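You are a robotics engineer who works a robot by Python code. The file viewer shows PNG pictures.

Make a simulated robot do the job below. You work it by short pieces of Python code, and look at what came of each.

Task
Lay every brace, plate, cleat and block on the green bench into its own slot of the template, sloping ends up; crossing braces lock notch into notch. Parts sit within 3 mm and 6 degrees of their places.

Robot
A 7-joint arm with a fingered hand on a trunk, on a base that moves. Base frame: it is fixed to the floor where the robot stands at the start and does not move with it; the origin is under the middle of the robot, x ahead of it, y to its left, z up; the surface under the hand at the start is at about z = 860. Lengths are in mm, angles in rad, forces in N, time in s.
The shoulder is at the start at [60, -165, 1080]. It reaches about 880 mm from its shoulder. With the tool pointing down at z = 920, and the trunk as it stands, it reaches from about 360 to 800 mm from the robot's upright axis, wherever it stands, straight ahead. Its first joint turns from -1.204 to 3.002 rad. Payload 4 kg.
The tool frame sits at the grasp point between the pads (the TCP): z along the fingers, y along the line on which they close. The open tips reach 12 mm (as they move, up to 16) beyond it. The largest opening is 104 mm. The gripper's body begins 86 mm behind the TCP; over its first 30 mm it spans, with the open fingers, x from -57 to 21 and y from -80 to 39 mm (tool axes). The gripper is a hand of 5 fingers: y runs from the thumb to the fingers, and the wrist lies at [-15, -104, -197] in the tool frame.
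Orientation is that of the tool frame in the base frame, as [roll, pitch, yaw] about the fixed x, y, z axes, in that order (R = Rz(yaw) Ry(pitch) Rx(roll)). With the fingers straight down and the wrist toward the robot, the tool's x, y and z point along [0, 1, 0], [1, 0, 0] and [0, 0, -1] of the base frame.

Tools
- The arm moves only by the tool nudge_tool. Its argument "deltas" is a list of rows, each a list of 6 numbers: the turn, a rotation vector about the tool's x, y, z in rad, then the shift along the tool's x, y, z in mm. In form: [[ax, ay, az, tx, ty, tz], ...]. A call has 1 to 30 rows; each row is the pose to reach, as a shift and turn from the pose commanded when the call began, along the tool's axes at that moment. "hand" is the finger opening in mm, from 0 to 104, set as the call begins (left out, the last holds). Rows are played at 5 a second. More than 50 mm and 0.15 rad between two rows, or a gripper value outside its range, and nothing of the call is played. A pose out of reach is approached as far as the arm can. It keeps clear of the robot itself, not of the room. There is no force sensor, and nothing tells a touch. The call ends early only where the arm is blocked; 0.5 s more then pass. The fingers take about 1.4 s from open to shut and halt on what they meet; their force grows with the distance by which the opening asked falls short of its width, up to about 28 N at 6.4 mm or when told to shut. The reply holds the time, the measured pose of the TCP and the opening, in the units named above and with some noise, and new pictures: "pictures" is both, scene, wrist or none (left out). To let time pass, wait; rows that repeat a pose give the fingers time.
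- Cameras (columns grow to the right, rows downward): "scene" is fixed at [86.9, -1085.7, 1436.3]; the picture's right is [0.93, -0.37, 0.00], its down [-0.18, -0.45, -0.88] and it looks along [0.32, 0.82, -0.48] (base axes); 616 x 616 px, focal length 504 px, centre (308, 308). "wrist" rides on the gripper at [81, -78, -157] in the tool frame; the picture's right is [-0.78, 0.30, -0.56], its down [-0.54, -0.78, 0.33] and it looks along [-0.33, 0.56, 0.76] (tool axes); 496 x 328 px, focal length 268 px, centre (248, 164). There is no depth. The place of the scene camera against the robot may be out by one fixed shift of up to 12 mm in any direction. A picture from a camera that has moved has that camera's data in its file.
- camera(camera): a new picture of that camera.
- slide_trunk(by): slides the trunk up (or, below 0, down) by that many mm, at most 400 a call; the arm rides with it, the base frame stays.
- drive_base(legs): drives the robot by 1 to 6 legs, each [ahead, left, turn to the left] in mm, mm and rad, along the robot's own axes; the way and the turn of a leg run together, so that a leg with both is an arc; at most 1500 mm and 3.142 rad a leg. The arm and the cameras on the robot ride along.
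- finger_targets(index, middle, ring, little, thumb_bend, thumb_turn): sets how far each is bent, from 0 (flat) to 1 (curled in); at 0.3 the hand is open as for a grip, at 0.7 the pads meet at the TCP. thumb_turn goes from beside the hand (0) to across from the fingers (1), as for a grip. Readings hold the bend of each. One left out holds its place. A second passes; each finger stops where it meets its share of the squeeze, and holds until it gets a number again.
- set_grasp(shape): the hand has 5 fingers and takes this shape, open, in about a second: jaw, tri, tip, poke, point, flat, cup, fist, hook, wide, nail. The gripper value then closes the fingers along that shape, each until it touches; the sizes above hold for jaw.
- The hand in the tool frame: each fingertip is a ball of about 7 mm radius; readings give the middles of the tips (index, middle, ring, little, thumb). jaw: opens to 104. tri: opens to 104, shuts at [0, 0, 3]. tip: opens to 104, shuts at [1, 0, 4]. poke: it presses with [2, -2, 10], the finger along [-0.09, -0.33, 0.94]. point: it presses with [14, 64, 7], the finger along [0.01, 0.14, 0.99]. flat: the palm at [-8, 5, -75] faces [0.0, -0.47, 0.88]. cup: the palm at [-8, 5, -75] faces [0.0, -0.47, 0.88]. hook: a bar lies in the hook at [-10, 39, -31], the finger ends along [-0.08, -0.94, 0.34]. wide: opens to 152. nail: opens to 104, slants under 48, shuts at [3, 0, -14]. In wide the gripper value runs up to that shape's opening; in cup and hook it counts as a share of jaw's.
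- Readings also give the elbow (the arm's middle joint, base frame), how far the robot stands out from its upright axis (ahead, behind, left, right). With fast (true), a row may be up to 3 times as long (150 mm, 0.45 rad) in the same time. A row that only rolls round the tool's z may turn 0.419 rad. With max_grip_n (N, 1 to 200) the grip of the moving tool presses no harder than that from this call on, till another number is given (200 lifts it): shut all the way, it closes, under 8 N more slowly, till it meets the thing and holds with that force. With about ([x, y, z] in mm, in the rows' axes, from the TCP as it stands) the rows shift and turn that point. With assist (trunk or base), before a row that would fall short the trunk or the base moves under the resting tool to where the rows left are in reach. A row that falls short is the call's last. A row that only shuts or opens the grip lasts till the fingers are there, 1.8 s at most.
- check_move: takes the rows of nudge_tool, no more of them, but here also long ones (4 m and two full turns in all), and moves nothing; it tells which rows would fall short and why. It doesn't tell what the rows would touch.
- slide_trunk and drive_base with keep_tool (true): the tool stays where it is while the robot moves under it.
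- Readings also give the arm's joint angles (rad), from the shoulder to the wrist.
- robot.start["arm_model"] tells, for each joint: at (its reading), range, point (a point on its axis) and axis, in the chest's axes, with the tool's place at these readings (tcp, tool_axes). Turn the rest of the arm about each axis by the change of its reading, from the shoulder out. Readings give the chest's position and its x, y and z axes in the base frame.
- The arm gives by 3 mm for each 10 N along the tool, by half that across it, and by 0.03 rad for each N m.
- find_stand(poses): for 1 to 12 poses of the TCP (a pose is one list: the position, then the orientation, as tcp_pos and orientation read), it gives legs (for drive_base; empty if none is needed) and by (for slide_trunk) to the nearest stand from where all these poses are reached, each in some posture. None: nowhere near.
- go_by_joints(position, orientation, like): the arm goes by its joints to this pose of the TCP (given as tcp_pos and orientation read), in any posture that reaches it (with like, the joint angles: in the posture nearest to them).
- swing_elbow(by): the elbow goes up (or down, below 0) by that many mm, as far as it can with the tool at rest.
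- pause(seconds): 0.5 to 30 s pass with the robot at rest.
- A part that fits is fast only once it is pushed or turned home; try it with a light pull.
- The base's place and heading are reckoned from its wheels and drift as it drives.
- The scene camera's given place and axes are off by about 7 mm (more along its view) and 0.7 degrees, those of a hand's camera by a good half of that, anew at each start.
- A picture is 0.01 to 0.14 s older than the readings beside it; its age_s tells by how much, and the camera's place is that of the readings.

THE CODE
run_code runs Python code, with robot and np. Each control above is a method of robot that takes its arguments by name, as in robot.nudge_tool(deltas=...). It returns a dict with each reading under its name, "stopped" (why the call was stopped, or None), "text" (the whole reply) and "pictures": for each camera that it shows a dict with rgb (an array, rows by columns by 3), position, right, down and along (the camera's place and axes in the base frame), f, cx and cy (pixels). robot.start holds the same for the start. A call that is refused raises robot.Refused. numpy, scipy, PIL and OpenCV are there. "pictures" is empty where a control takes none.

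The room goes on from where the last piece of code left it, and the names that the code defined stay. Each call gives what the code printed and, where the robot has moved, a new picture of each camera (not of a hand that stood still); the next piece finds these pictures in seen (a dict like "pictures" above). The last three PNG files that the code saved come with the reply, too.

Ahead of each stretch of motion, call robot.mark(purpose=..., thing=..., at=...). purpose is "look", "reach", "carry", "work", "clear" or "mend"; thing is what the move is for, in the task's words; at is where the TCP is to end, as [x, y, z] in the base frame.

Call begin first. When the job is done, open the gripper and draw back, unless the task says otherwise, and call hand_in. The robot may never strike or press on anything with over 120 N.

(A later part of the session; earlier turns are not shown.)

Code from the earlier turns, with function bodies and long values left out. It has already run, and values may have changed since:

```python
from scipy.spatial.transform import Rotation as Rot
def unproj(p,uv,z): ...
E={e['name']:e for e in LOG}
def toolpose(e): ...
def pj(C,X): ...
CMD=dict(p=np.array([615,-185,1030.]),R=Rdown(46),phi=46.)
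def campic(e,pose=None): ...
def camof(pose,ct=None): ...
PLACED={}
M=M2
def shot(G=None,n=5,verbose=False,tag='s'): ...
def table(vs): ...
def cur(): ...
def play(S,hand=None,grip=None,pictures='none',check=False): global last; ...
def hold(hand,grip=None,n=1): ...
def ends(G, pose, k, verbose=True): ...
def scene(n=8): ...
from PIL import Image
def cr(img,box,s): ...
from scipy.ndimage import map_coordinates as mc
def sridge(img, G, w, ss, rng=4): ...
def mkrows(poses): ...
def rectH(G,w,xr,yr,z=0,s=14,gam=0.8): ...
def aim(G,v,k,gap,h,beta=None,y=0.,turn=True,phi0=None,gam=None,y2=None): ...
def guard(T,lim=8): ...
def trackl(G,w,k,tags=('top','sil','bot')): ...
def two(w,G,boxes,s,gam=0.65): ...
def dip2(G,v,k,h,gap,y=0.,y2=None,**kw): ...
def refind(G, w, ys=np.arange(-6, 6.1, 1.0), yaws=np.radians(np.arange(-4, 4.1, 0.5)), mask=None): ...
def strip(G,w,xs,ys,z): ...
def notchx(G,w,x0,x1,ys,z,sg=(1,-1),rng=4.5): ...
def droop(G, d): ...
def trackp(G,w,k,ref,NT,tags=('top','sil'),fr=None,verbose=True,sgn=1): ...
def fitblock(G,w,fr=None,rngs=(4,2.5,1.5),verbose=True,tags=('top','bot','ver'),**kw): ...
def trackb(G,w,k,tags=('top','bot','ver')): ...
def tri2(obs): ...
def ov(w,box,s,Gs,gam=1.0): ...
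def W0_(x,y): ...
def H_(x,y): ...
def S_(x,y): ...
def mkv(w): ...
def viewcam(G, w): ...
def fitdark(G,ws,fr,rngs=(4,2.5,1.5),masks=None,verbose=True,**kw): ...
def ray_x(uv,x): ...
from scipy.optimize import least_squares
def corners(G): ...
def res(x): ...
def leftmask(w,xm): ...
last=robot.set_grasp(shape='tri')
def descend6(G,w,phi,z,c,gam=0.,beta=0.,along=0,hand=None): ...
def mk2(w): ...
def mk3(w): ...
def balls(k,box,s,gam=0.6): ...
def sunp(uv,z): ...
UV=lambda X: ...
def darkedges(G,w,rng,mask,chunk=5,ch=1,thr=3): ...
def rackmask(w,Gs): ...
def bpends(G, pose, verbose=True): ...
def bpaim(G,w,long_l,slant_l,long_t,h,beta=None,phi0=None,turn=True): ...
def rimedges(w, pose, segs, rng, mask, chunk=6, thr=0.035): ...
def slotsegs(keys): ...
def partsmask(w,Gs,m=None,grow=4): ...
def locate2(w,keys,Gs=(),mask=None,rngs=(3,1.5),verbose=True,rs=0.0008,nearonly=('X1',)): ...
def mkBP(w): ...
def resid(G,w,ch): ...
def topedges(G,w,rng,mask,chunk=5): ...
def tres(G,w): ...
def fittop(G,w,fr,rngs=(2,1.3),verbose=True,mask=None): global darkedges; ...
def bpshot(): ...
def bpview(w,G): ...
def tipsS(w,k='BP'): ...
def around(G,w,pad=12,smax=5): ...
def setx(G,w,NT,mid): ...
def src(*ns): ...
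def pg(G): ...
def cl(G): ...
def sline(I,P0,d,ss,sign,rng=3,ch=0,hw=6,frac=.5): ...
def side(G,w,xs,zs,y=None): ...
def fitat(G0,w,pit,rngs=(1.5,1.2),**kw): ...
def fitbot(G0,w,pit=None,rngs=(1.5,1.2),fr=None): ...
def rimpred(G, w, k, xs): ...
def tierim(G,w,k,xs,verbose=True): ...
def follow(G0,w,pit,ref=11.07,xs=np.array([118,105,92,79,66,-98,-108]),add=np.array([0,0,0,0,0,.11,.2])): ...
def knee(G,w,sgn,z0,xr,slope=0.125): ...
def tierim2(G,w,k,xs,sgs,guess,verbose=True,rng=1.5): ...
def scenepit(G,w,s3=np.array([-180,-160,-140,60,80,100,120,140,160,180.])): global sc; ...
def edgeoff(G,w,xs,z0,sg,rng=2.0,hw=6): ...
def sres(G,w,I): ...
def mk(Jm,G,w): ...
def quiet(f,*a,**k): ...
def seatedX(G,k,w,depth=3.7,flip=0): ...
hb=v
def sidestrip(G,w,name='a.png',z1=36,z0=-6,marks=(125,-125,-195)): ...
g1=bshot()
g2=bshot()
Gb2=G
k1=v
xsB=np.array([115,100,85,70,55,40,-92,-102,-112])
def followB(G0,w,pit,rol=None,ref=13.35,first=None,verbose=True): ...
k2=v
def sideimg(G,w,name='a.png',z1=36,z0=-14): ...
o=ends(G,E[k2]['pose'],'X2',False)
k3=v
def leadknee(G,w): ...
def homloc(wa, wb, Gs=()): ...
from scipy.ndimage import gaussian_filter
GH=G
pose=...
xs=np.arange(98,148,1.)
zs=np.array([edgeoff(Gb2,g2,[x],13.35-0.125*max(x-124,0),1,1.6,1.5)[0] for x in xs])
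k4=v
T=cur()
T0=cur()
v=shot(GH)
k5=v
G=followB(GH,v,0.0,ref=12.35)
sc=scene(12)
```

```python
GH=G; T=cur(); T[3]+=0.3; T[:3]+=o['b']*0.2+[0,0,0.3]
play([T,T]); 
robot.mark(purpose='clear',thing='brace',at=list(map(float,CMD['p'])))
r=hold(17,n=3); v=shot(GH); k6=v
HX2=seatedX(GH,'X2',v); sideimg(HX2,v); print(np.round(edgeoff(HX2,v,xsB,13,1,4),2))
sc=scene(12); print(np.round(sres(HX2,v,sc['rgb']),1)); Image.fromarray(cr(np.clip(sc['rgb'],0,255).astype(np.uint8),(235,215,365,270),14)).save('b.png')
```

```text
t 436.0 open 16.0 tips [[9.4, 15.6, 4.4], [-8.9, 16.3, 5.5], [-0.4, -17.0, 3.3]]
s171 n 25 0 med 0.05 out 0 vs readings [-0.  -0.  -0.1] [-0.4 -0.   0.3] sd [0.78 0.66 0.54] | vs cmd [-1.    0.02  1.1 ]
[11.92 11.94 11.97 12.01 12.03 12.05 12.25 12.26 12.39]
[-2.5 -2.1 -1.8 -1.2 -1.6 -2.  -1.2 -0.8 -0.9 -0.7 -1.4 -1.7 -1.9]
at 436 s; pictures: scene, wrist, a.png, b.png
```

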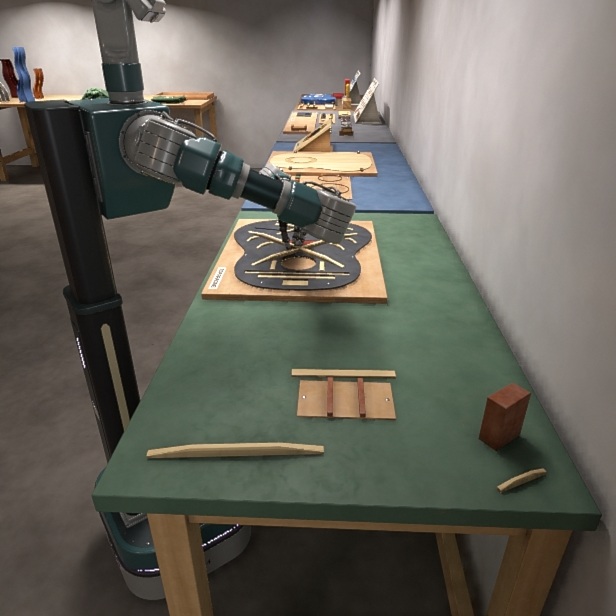

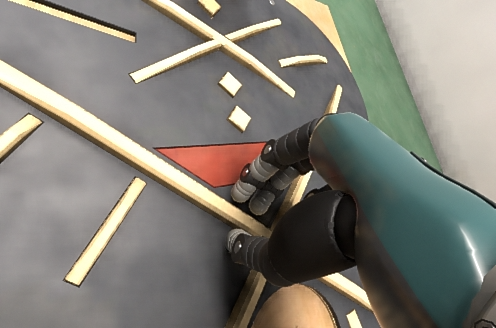

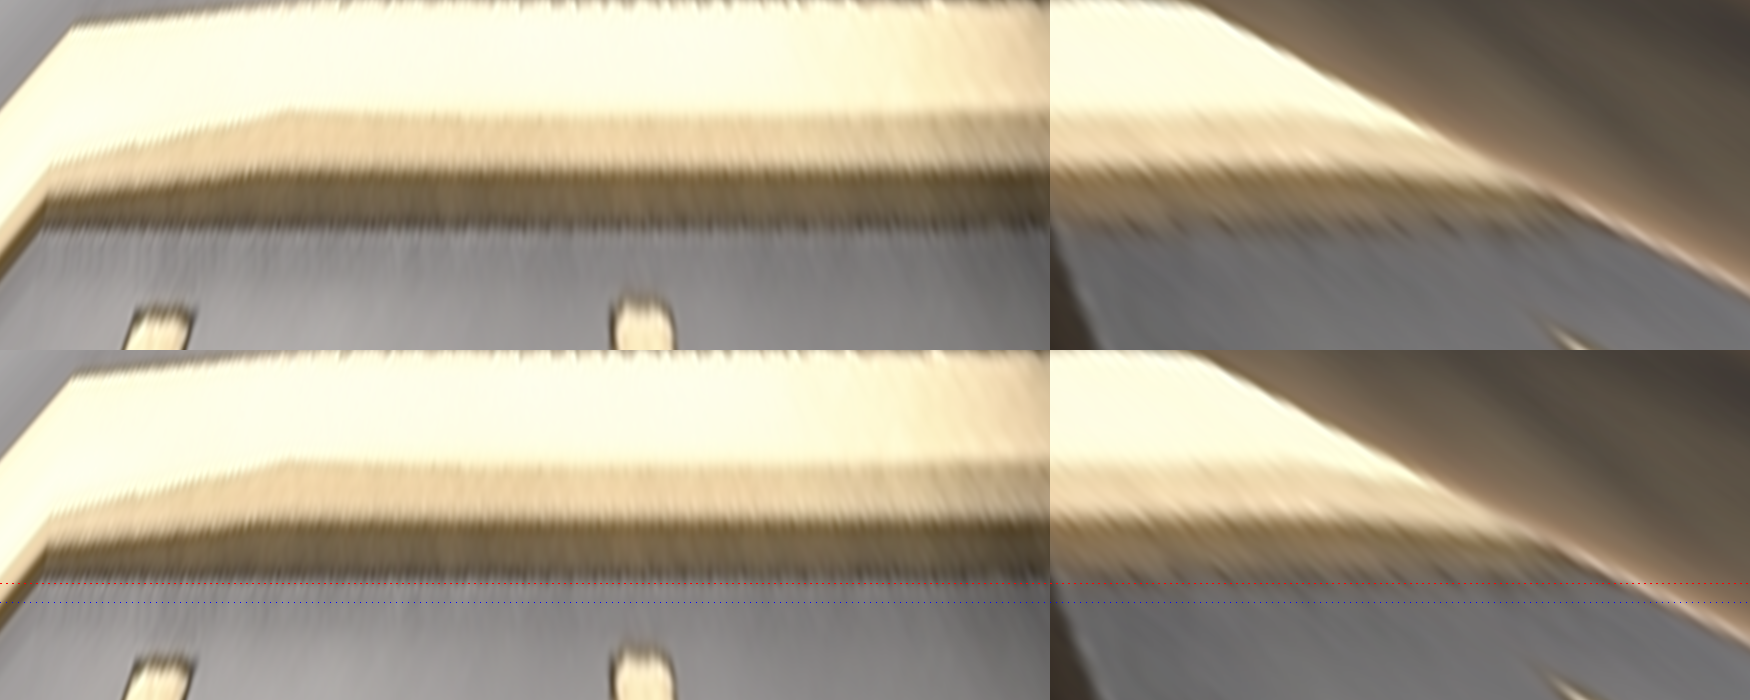

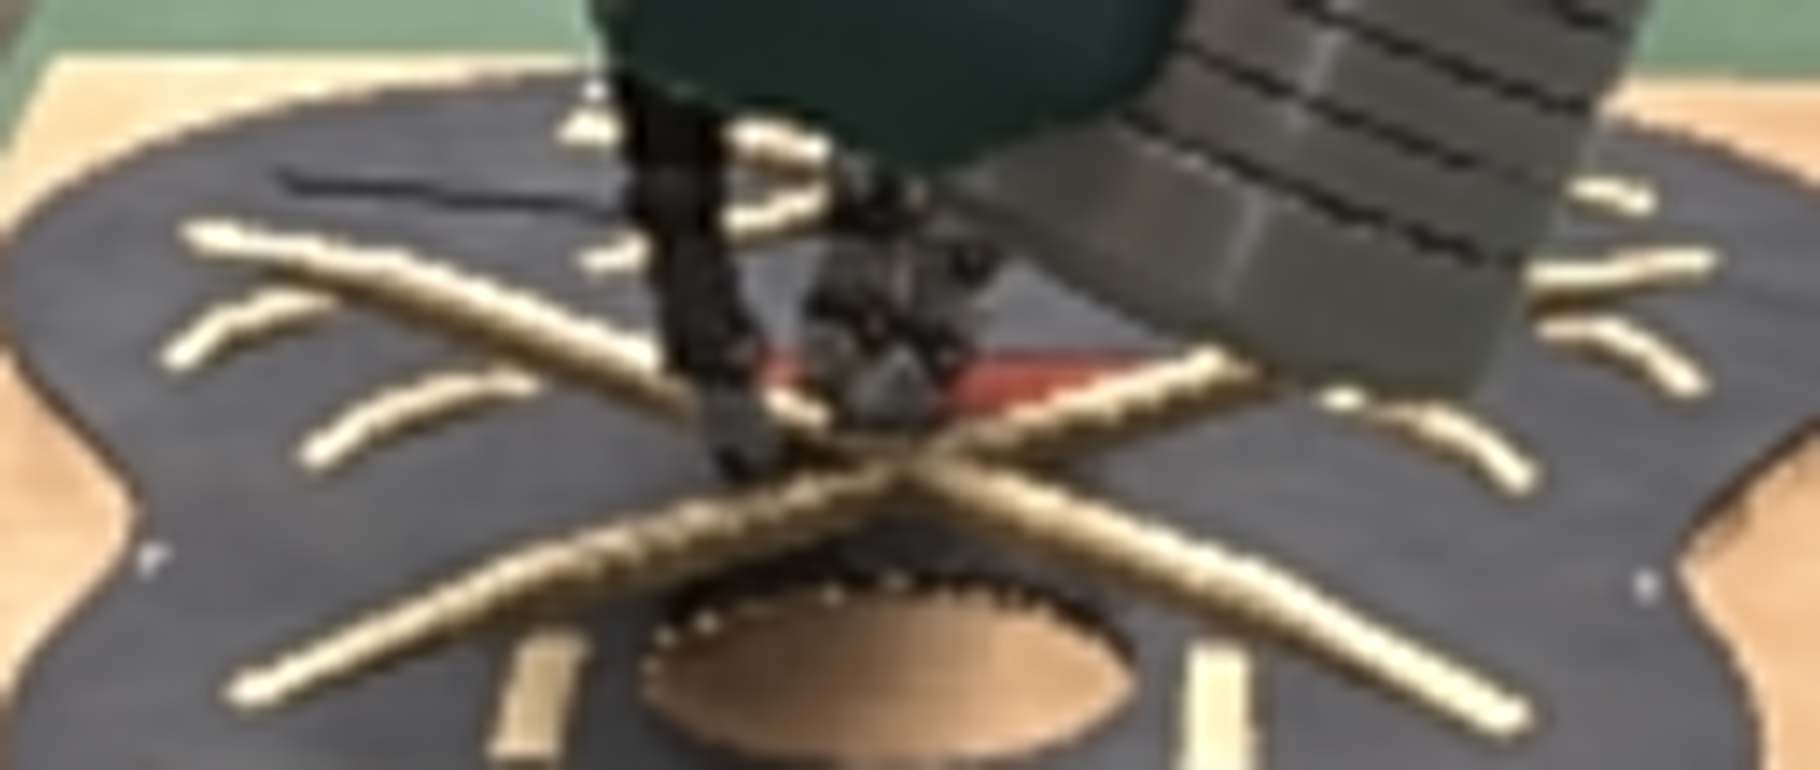

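```python
PLACED['X2']=HX2
ks=list(E.keys())
for w in ks:
    r=E[w].get('r')
    if r and r.get('shape')=='nail' and ks.index(w)>len(ks)-60: print(w,r['time'],np.round(r['tcp_pos']),r['opening'],r['fingertips'],r['bend'])
print([ (w,E[w]['r']['shape'],E[w]['r']['opening']) for w in ks[-48:-24]])
r=E[k6]['r']; print(r['fingertips'],r['bend'])
for w in ks:
    r=E[w].get('r')
    if r and r.get('shape')=='nail' and r['opening']<20 and ks.index(w)<len(ks)-60: print(w,round(r['time']),np.round(r['tcp_pos']),r['opening'],end=' | ')
print({k:{a:round(float(G[a]),1) for a in('L','W','H') if a in G} for k,G in PLACED.items()})
```

```text
h127 330.1 [ 419. -421.  881.] 26.7 [[1.9, 21.3, -13.6], [-9.3, -4.6, -46.6], [-25.2, -7.3, -55.0], [-36.3, -9.0, -62.5], [1.8, -21.2, -15.1]] [0.71, 0.93, 0.95, 0.96, 0.5, 1.0]
g128 331.0 [ 420. -422.  867.] 24.1 [[2.2, 17.7, -14.4], [-9.3, -4.6, -46.6], [-24.5, -7.1, -55.8], [-36.1, -7.8, -61.5], [1.8, -19.2, -16.5]] [0.72, 0.93, 0.95, 0.96, 0.5, 1.0]
g129 332.5 [ 419. -422.  867.] 15.9 [[2.8, 14.6, -13.3], [-8.4, -4.0, -53.5], [-25.0, -6.6, -62.2], [-35.7, -7.3, -66.8], [2.8, -15.1, -15.5]] [0.73, 0.98, 0.99, 1.0, 0.5, 1.0]
g130 333.6 [ 420. -422.  880.] 13.8 [[3.1, 13.9, -12.9], [-9.2, -3.4, -55.8], [-25.4, -6.0, -64.3], [-37.3, -5.6, -69.1], [2.7, -14.2, -14.7]] [0.73, 0.99, 1.0, 1.0, 0.5, 1.0]
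g131 334.9 [ 418. -423.  904.] 11.7 [[3.8, 11.6, -13.4], [-9.2, -3.4, -55.8], [-24.7, -5.2, -63.4], [-36.9, -6.2, -70.0], [2.7, -14.2, -14.7]] [0.74, 0.99, 1.0, 1.0, 0.5, 1.0]
g132 336.6 [ 419. -422.  871.] 4.2 [[4.4, 7.0, -13.9], [-8.6, -3.8, -49.0], [-25.1, -6.8, -55.3], [-35.3, -7.2, -62.3], [2.9, -9.8, -14.5]] [0.75, 0.94, 0.96, 0.97, 0.5, 1.0]
[('g124', 'tri', 39.6), ('g125', 'tri', 27.0), ('g126', 'tri', 16.0), ('h127', 'nail', 26.7), ('g128', 'nail', 24.1), ('g129', 'nail', 15.9), ('g130', 'nail', 13.8), ('g131', 'nail', 11.7), ('g132', 'nail', 4.2), ('h133', 'tri', 25.1), ('g134', 'tri', 25.1), ('g135', 'tri', 16.5), ('g136', 'tri', 16.4), ('s137', 'tri', 0.3), ('h138', 'tri', 37.7), ('g139', 'tri', 37.7), ('g140', 'tri', 29.3), ('g141', 'tri', 29.3), ('s142', 'tri', 29.6), ('s143', 'tri', 29.6), ('s144', 'tri', 29.6), ('s145', 'tri', 34.3), ('s146', 'tri', 34.9), ('h147', 'tri', 21.3)]
[[9.4, 15.6, 4.4], [-8.9, 16.3, 5.5], [-24.7, -4.9, -65.2], [-37.2, -5.5, -71.2], [-0.4, -17.0, 3.3]] [0.62, 0.63, 1.0, 1.0, 0.63, 1.0]
W8 15 [ 636. -198.  852.] 18.8 | W9 16 [ 634. -200.  899.] 11.6 | W10 20 [ 642.   10. 1048.] 12.0 | W11 22 [603. 275. 888.] 11.9 | W12 23 [604. 276. 879.] 11.9 | W13 24 [605. 275. 879.] 12.1 | W14 24 [605. 275. 879.] 12.2 | W15 24 [605. 275. 879.] 12.2 | W16 25 [605. 275. 880.] 12.2 | W17 26 [603. 275. 879.] 12.2 | W18 26 [603. 275. 879.] 12.2 | C2c 36 [ 695. -333.  853.] 11.7 | C2d 42 [617. 302. 886.] 10.9 | C2e 42 [618. 302. 883.] 10.4 | C2f 43 [618. 303. 879.] 10.4 | C3c 53 [ 370. -627.  853.] 12.9 | C3d 55 [ 366. -630.  898.] 11.0 | C3e 63 [649. 374. 886.] 11.2 | C3f 64 [650. 374. 880.] 11.2 | s1 64 [651. 376. 880.] 11.2 | s2 65 [648. 376. 880.] 11.3 | s3 66 [648. 376. 880.] 11.3 | s4 66 [650. 375. 880.] 11.3 | g75 208 [ 543. -297.  852.] 10.9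 | g76 209 [ 542. -298.  865.] 8.1 | s77 213 [579.  68. 887.] 8.0 | s78 214 [578.  65. 884.] 8.0 | s79 215 [580.  64. 880.] 8.2 | s80 216 [580.  65. 880.] 8.2 | s81 218 [579.  64. 881.] 8.0 | g85 228 [ 450. -613.  854.] 9.2 | g86 229 [ 448. -613.  866.] 8.9 | s87 235 [459. 118. 884.] 8.4 | s88 236 [458. 120. 882.] 8.4 | s89 236 [459. 117. 882.] 8.4 | s90 237 [459. 118. 884.] 8.4 | s91 238 [457. 119. 880.] 8.7 | {'CA': {'L': 16.0, 'W': 16.0, 'H': 6.3}, 'CB': {'L': 16.0, 'W': 16.0, 'H': 6.3}, 'CC': {'L': 16.0, 'W': 16.0, 'H': 6.3}, 'FR2': {'L': 61.7, 'W': 6.8, 'H': 9.2}, 'FR1': {'L': 46.2, 'W': 6.8, 'H': 10.7}, 'FL1': {'L': 46.2, 'W': 6.8, 'H': 10.7}, 'FL2': {'L': 61.9, 'W': 6.8, 'H': 10.7}, 'FR3': {'L': 87.9, 'W': 8.0, 'H': 12.3}, 'SHR': {'L': 56.0, 'W': 12.2, 'H': 8.7}, 'SHL': {'L': 56.0, 'W': 12.2, 'H': 8.7}, 'T1': {'L': 195.0, 'W': 7.0, 'H': 11.7}, 'T2': {'L': 195.0, 'W': 9.5, 'H': 12.2}, 'TB': {'L': 72.0, 'W': 18.0, 'H': 99.3}, 'BP': {'L': 147.6, 'W': 32.0, 'H': 3.0}, 'X1': {'L': 390.0, 'W': 8.5, 'H': 13.6}, 'X2': {'L': 390.0, 'W': 11.0, 'H': 15.4}}
at 436 s; pictures: none, as the robot has not moved
```

```python
def gm(im,g=0.6): return (255*(im/255.)**g).astype(np.uint8)
ws=['g128','g129','g130','g131']
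Image.fromarray(np.vstack([np.hstack([gm(cr(E[w]['pic']['rgb'],(190,150,310,260),8)) for w in ws[:2]]),np.hstack([gm(cr(E[w]['pic']['rgb'],(190,150,310,260),8)) for w in ws[2:]])])).save('a.png')
Image.fromarray(np.vstack([np.hstack([gm(cr(E[w]['pic']['rgb'],(0,0,496,328),2),.8) for w in ws[:2]]),np.hstack([gm(cr(E[w]['pic']['rgb'],(0,0,496,328),2),.8) for w in ws[2:]])])).save('b.png')
Image.fromarray(np.vstack([np.hstack([gm(cr(E[w]['pic']['rgb'],(190,150,310,260),8)) for w in ('g75','g76')]),np.hstack([gm(cr(E[w]['pic']['rgb'],(190,150,310,260),8)) for w in ('g85','g86')])])).save('c.png')
```

```text
at 436 s; pictures: a.png, b.png, c.png
```

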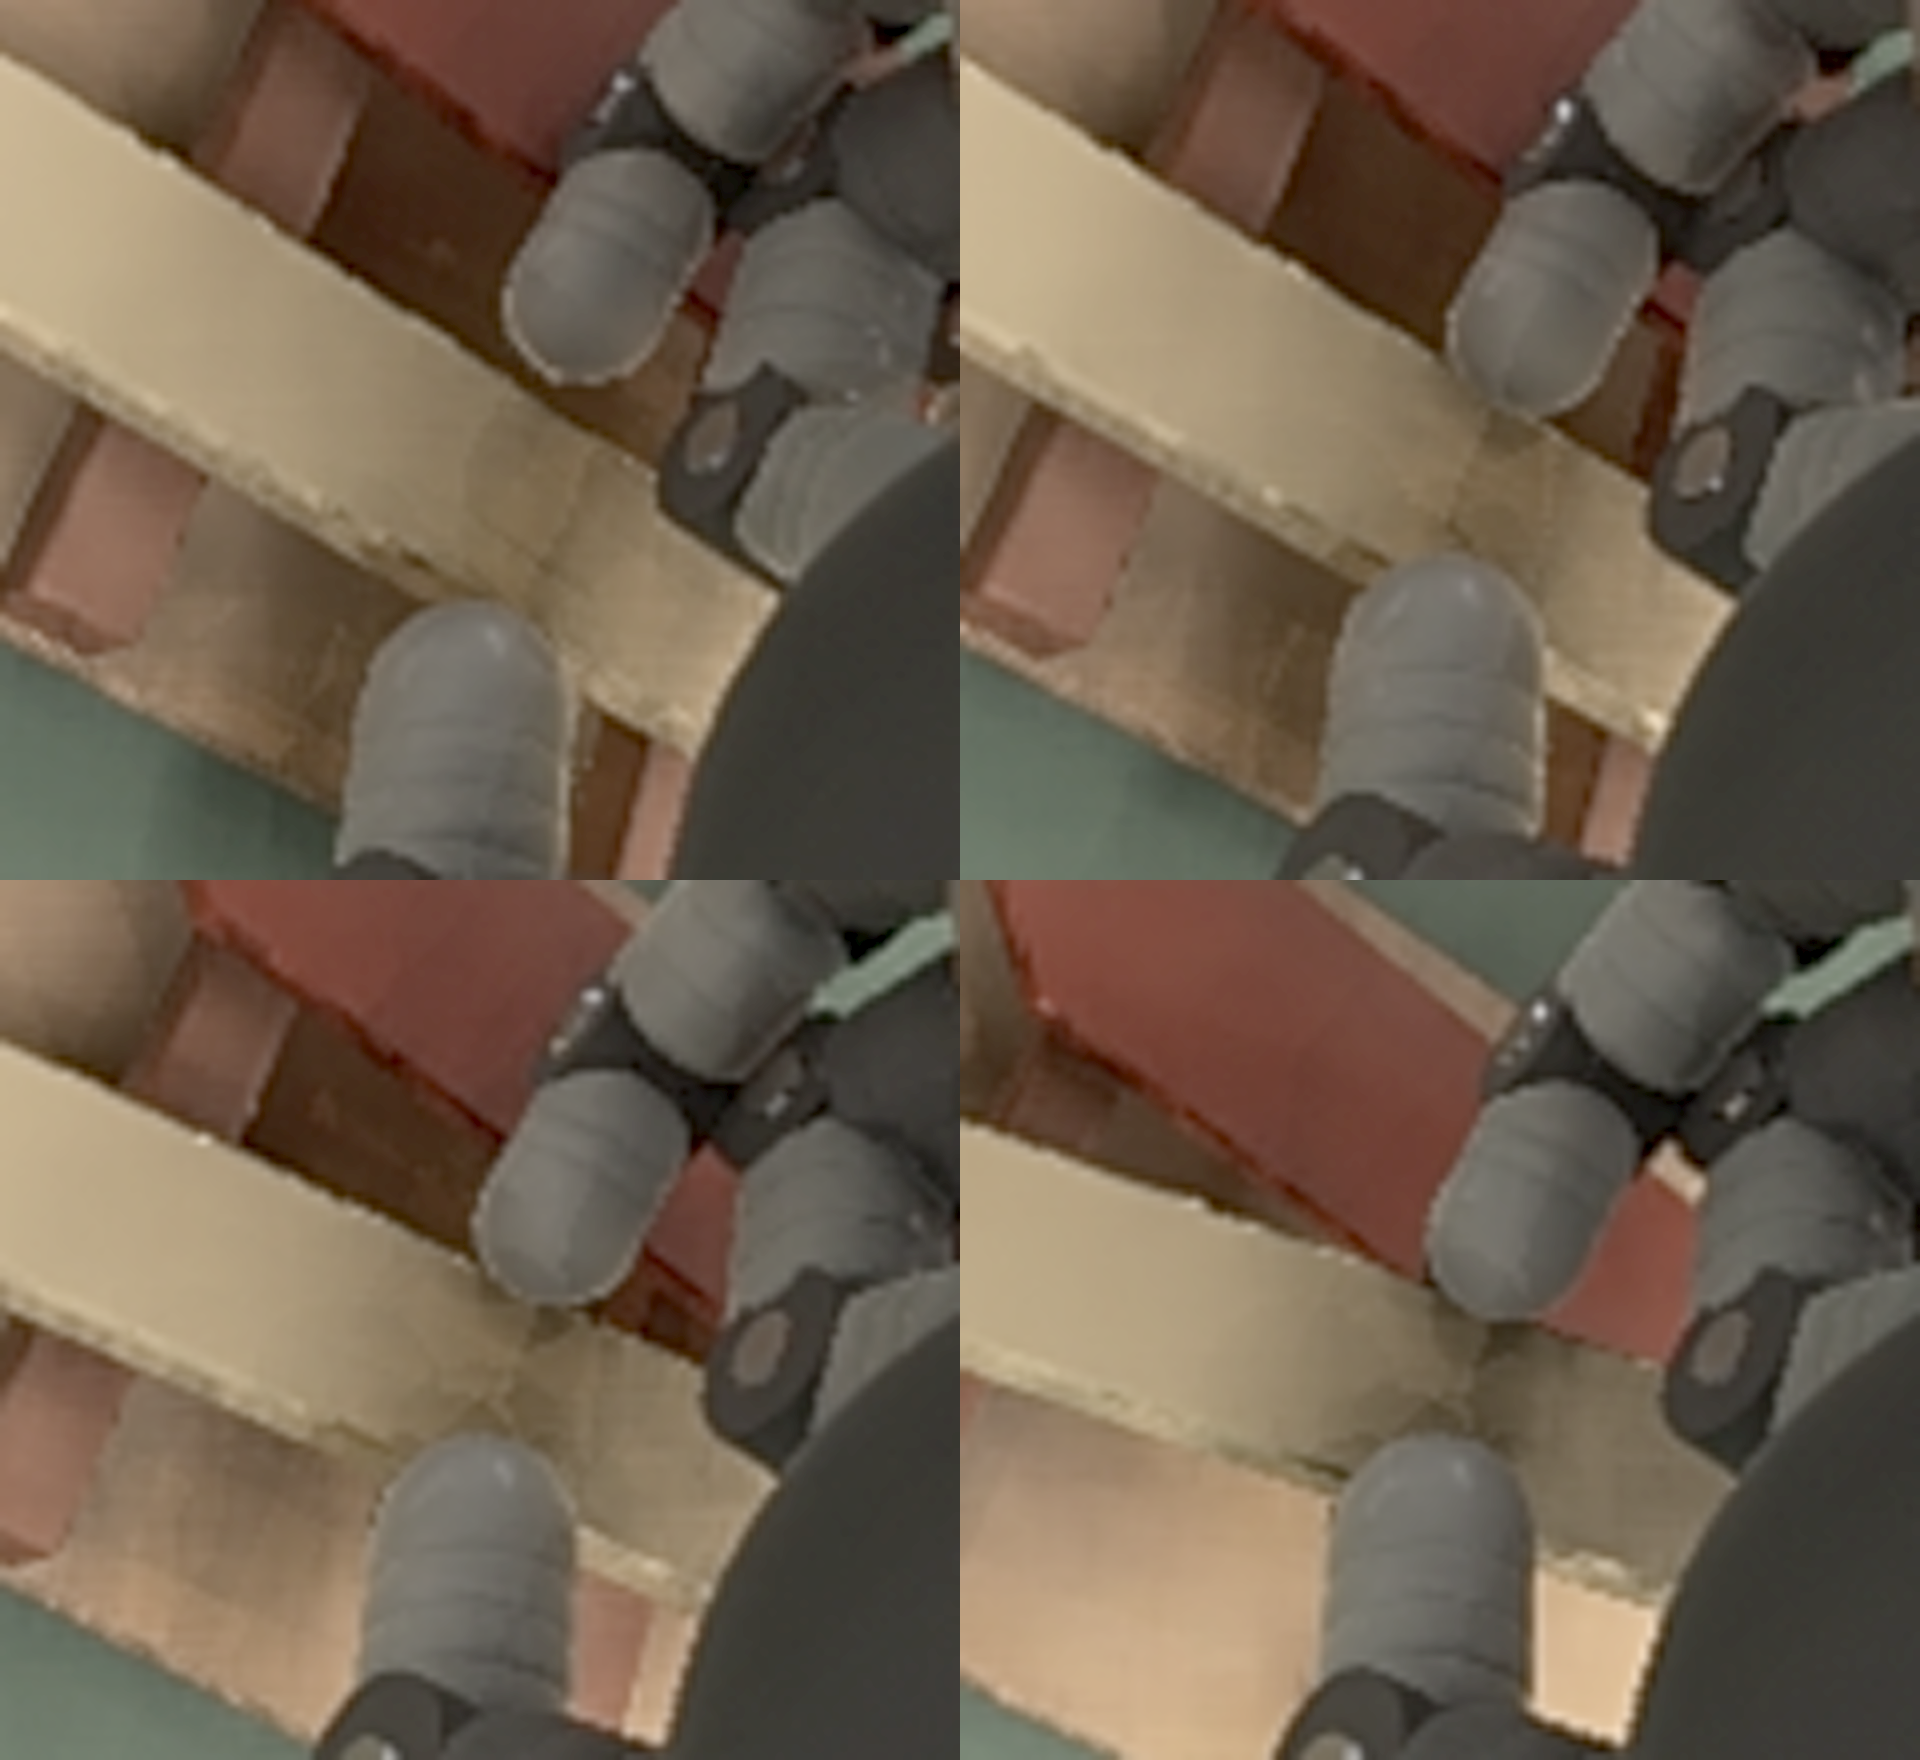

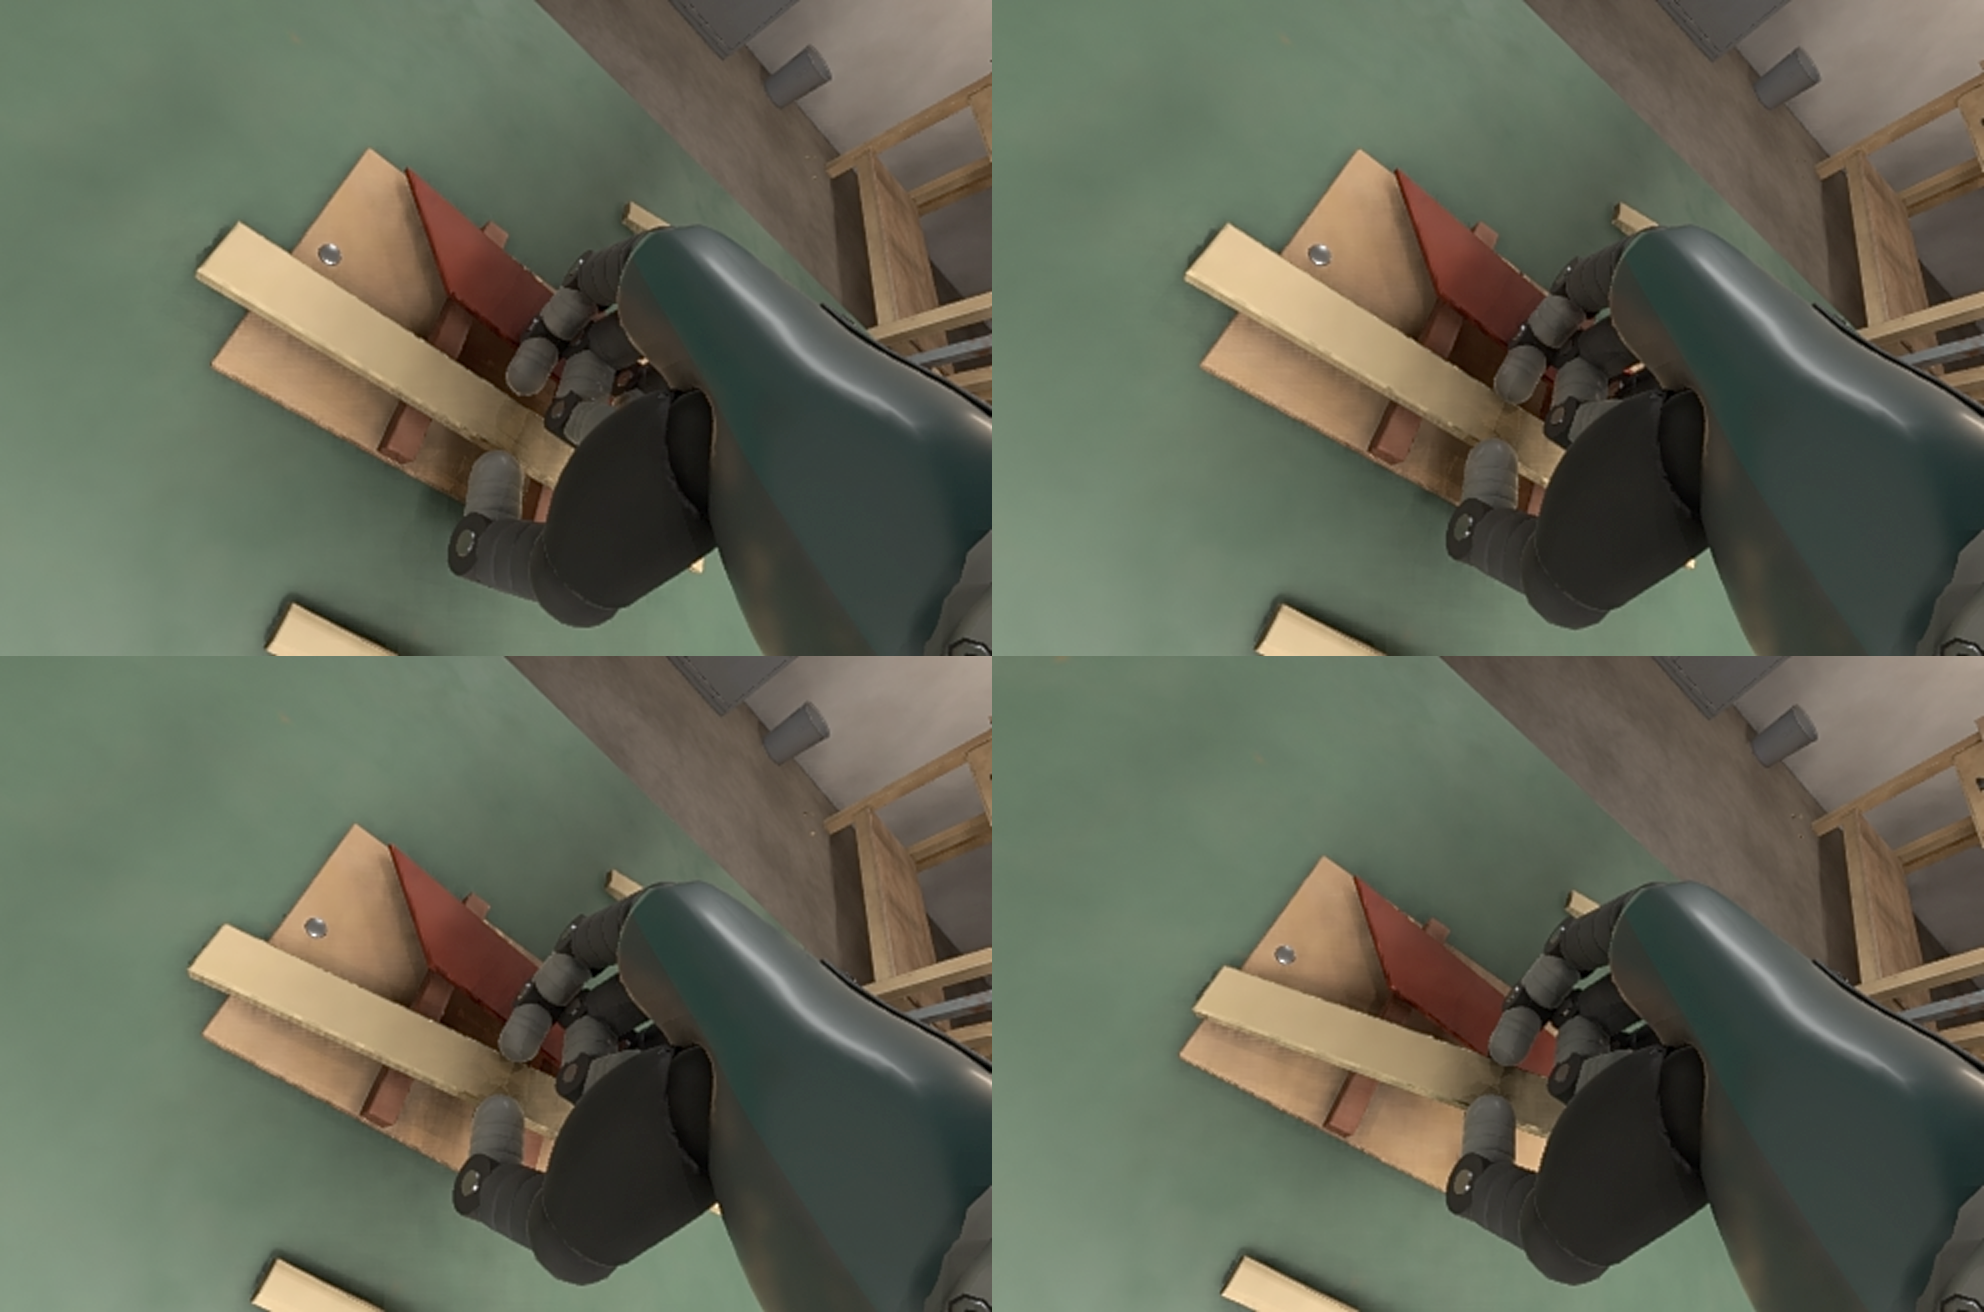

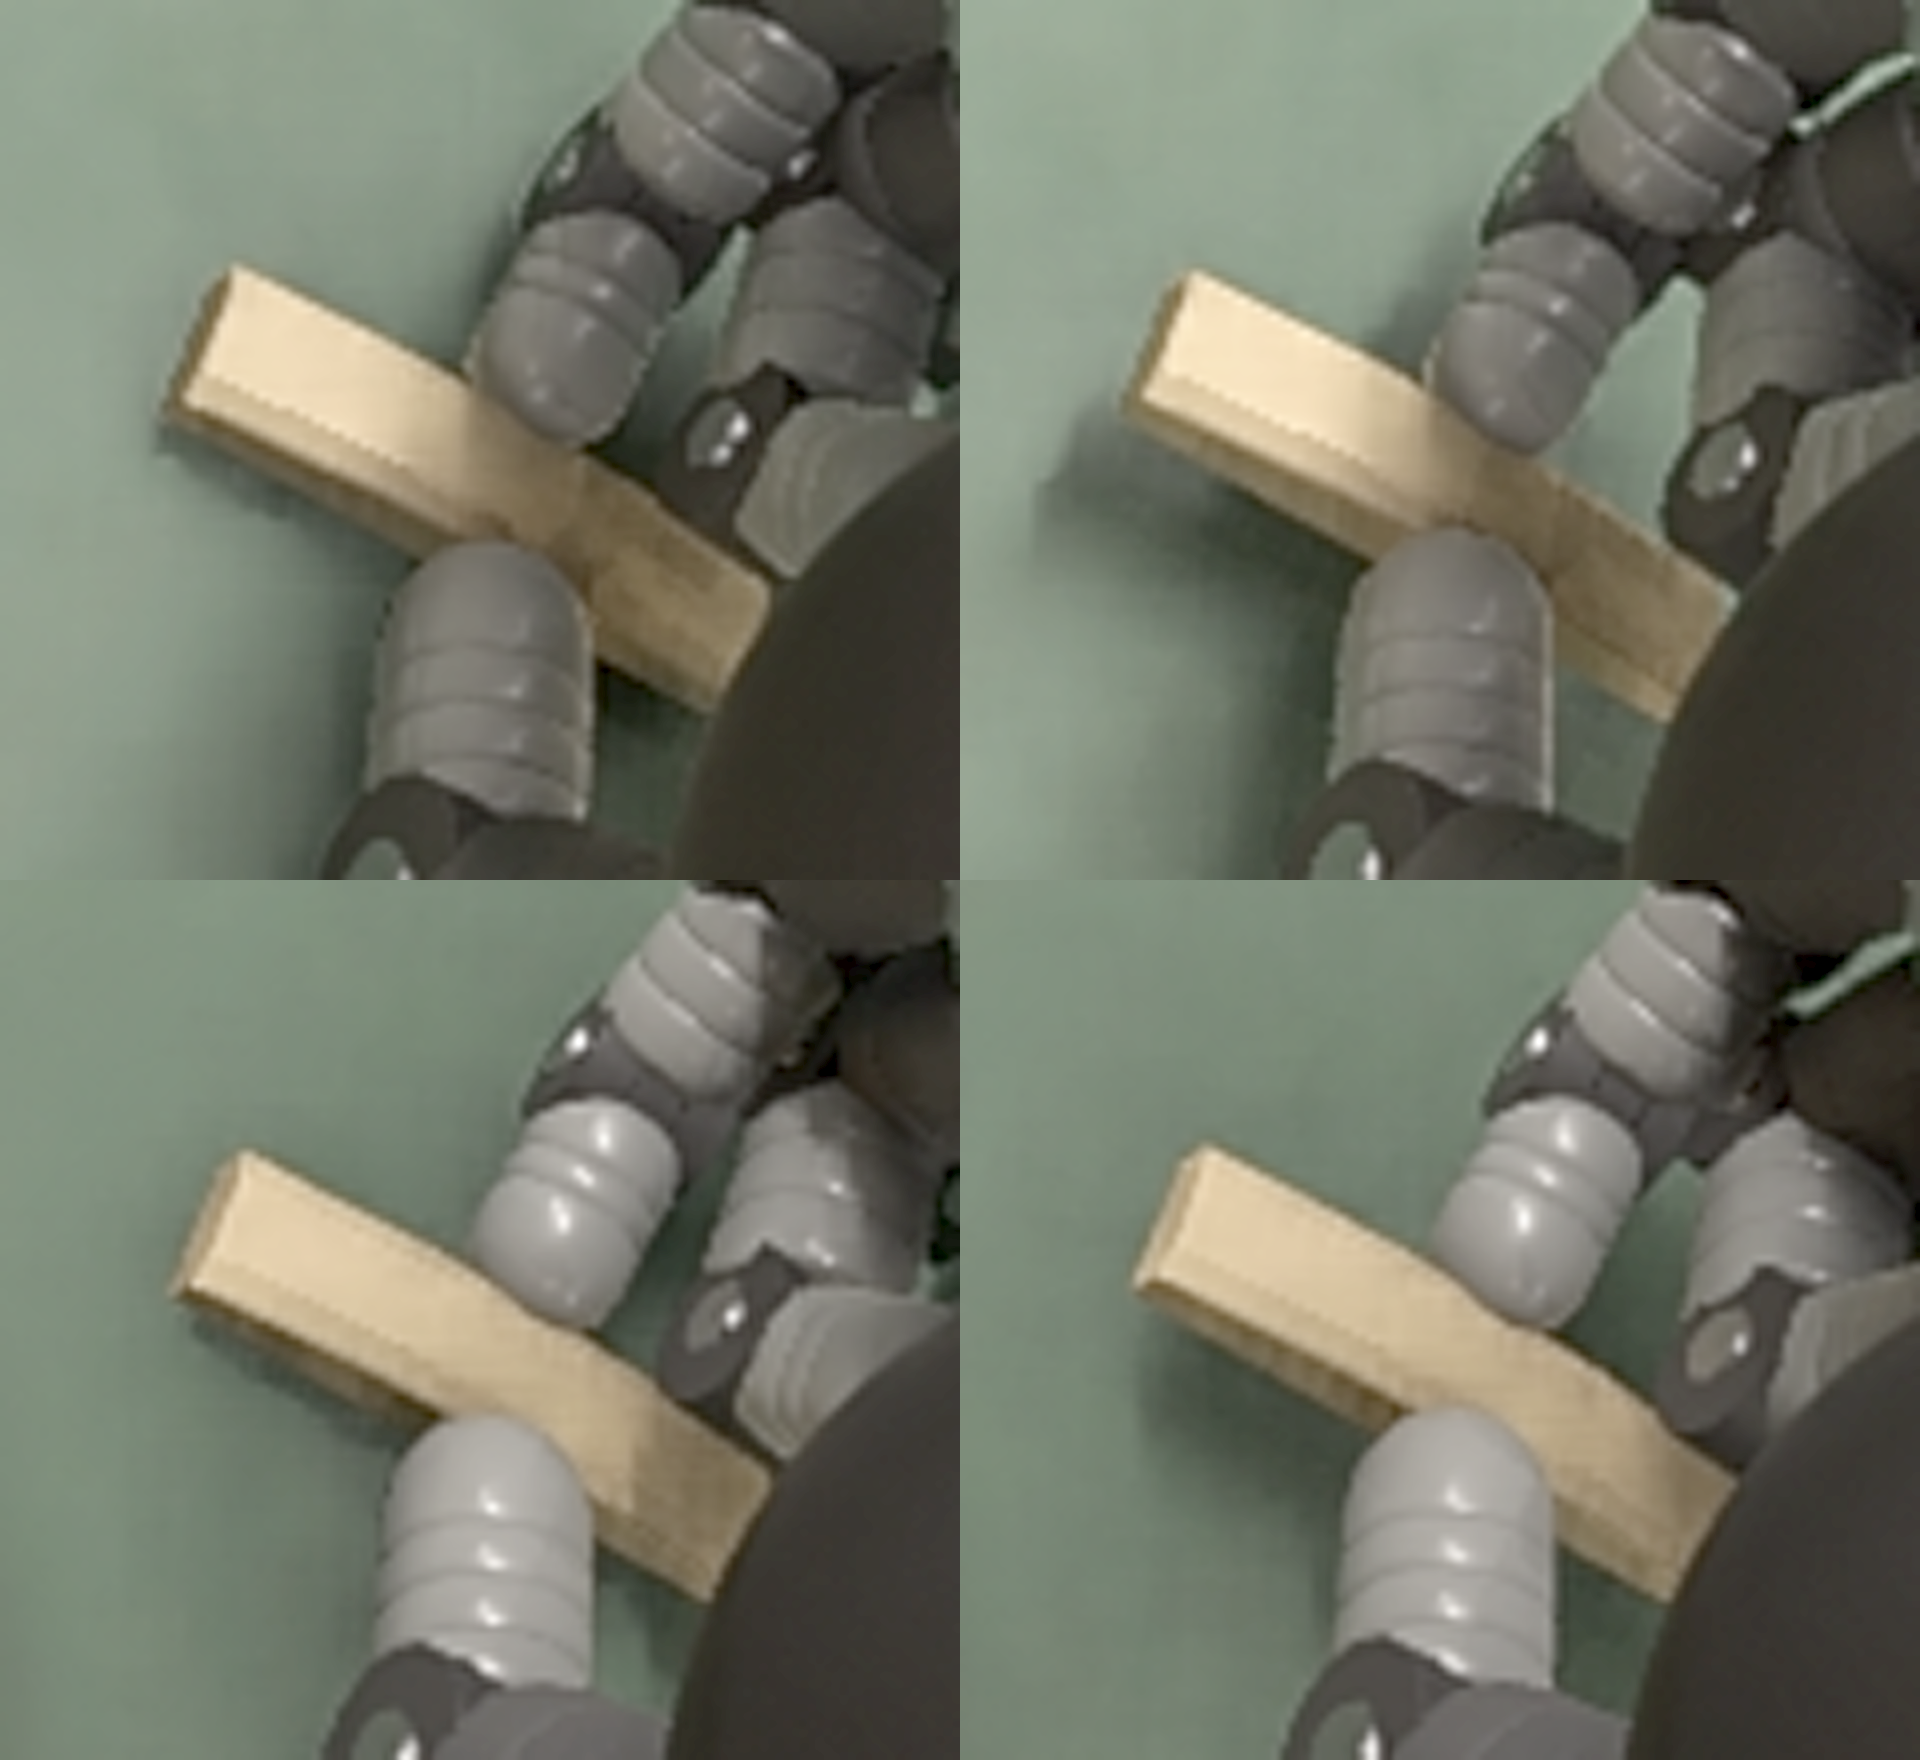

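```python
for n,x in list(globals().items()):
    if isinstance(x,dict) and x.get('L')==200.: print(n,pg(x))
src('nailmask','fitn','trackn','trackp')
for w in ('g128','g129','g134','g135','g136'): print(w,np.round(E[w]['pose'][0],2),np.round(E[w]['cmd'][0],2),E[w]['r']['time'],[E[w]['r']['fingertips'][i] for i in(0,1,4)])
for w in ('W8','C2c','C3c','g75','g85'): print(w,np.round(E[w]['pose'][0],2) if 'pose' in E[w] else E[w]['r']['tcp_pos'],np.round(E[w]['cmd'][0],2) if 'cmd' in E[w] else '',[E[w]['r']['fingertips'][i] for i in(0,4)])
ws=['g134','g135','g136']
Image.fromarray(np.hstack([gm(cr(E[w]['pic']['rgb'],(190,160,300,260),6)) for w in ws])).save('a.png')
Image.fromarray(np.hstack([gm(cr(E[w]['pic']['rgb'],(85,100,145,160),14),.8) for w in ('g128','g129')])).save('b.png')
Image.fromarray(np.hstack([gm(cr(E[w]['pic']['rgb'],(255,278,325,328),13),.8) for w in (hb,g1)])).save('c.png')
```

```text
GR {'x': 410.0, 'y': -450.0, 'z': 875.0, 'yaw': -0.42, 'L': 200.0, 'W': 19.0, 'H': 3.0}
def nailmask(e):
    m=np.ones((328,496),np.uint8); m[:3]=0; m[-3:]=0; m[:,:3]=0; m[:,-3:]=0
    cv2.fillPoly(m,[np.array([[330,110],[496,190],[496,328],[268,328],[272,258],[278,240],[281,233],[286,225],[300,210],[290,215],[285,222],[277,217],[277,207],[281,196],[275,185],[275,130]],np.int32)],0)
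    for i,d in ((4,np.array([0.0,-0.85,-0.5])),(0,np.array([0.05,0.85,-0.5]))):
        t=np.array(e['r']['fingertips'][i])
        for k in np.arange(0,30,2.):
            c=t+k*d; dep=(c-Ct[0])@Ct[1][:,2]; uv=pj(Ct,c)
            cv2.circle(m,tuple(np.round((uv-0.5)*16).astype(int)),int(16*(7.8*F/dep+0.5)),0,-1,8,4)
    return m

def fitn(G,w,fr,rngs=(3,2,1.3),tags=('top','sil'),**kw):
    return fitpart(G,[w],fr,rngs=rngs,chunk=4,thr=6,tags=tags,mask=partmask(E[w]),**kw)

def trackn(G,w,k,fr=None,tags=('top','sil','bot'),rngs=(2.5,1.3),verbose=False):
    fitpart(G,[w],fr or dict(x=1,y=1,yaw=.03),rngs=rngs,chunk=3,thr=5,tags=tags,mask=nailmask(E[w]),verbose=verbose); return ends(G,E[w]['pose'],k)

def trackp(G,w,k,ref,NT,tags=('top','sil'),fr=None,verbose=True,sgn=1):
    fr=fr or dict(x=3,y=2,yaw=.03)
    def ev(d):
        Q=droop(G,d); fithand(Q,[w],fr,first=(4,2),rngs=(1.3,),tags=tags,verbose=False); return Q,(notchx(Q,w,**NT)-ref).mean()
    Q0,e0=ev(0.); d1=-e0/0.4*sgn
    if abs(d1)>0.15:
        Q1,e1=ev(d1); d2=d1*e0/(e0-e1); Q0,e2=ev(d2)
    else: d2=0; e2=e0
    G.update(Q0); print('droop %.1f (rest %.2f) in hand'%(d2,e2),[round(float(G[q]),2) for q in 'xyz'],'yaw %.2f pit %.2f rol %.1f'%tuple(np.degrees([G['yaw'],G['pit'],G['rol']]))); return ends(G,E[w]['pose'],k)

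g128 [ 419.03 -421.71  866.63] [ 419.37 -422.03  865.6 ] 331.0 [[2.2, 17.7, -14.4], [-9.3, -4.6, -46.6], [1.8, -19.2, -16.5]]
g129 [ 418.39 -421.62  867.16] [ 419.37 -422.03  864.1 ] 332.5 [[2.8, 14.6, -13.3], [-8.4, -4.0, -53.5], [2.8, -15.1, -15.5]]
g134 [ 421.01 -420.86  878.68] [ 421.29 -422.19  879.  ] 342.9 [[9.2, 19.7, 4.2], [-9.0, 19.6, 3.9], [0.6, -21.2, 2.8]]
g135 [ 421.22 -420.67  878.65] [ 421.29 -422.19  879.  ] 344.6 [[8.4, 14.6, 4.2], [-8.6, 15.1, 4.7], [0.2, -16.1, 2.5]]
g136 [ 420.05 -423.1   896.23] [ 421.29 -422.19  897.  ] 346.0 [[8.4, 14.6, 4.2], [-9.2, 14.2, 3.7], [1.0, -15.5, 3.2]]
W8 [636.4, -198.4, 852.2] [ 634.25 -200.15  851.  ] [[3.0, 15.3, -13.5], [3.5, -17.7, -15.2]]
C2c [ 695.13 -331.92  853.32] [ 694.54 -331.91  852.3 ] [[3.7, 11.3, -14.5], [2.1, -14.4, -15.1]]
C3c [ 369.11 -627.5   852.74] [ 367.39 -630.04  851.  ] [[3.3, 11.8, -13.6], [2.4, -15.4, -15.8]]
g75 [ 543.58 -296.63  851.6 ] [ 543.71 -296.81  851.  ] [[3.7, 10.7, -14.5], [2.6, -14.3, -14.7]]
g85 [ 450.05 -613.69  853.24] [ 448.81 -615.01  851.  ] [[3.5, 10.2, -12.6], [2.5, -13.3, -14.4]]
at 436 s; pictures: a.png, b.png, c.png
```

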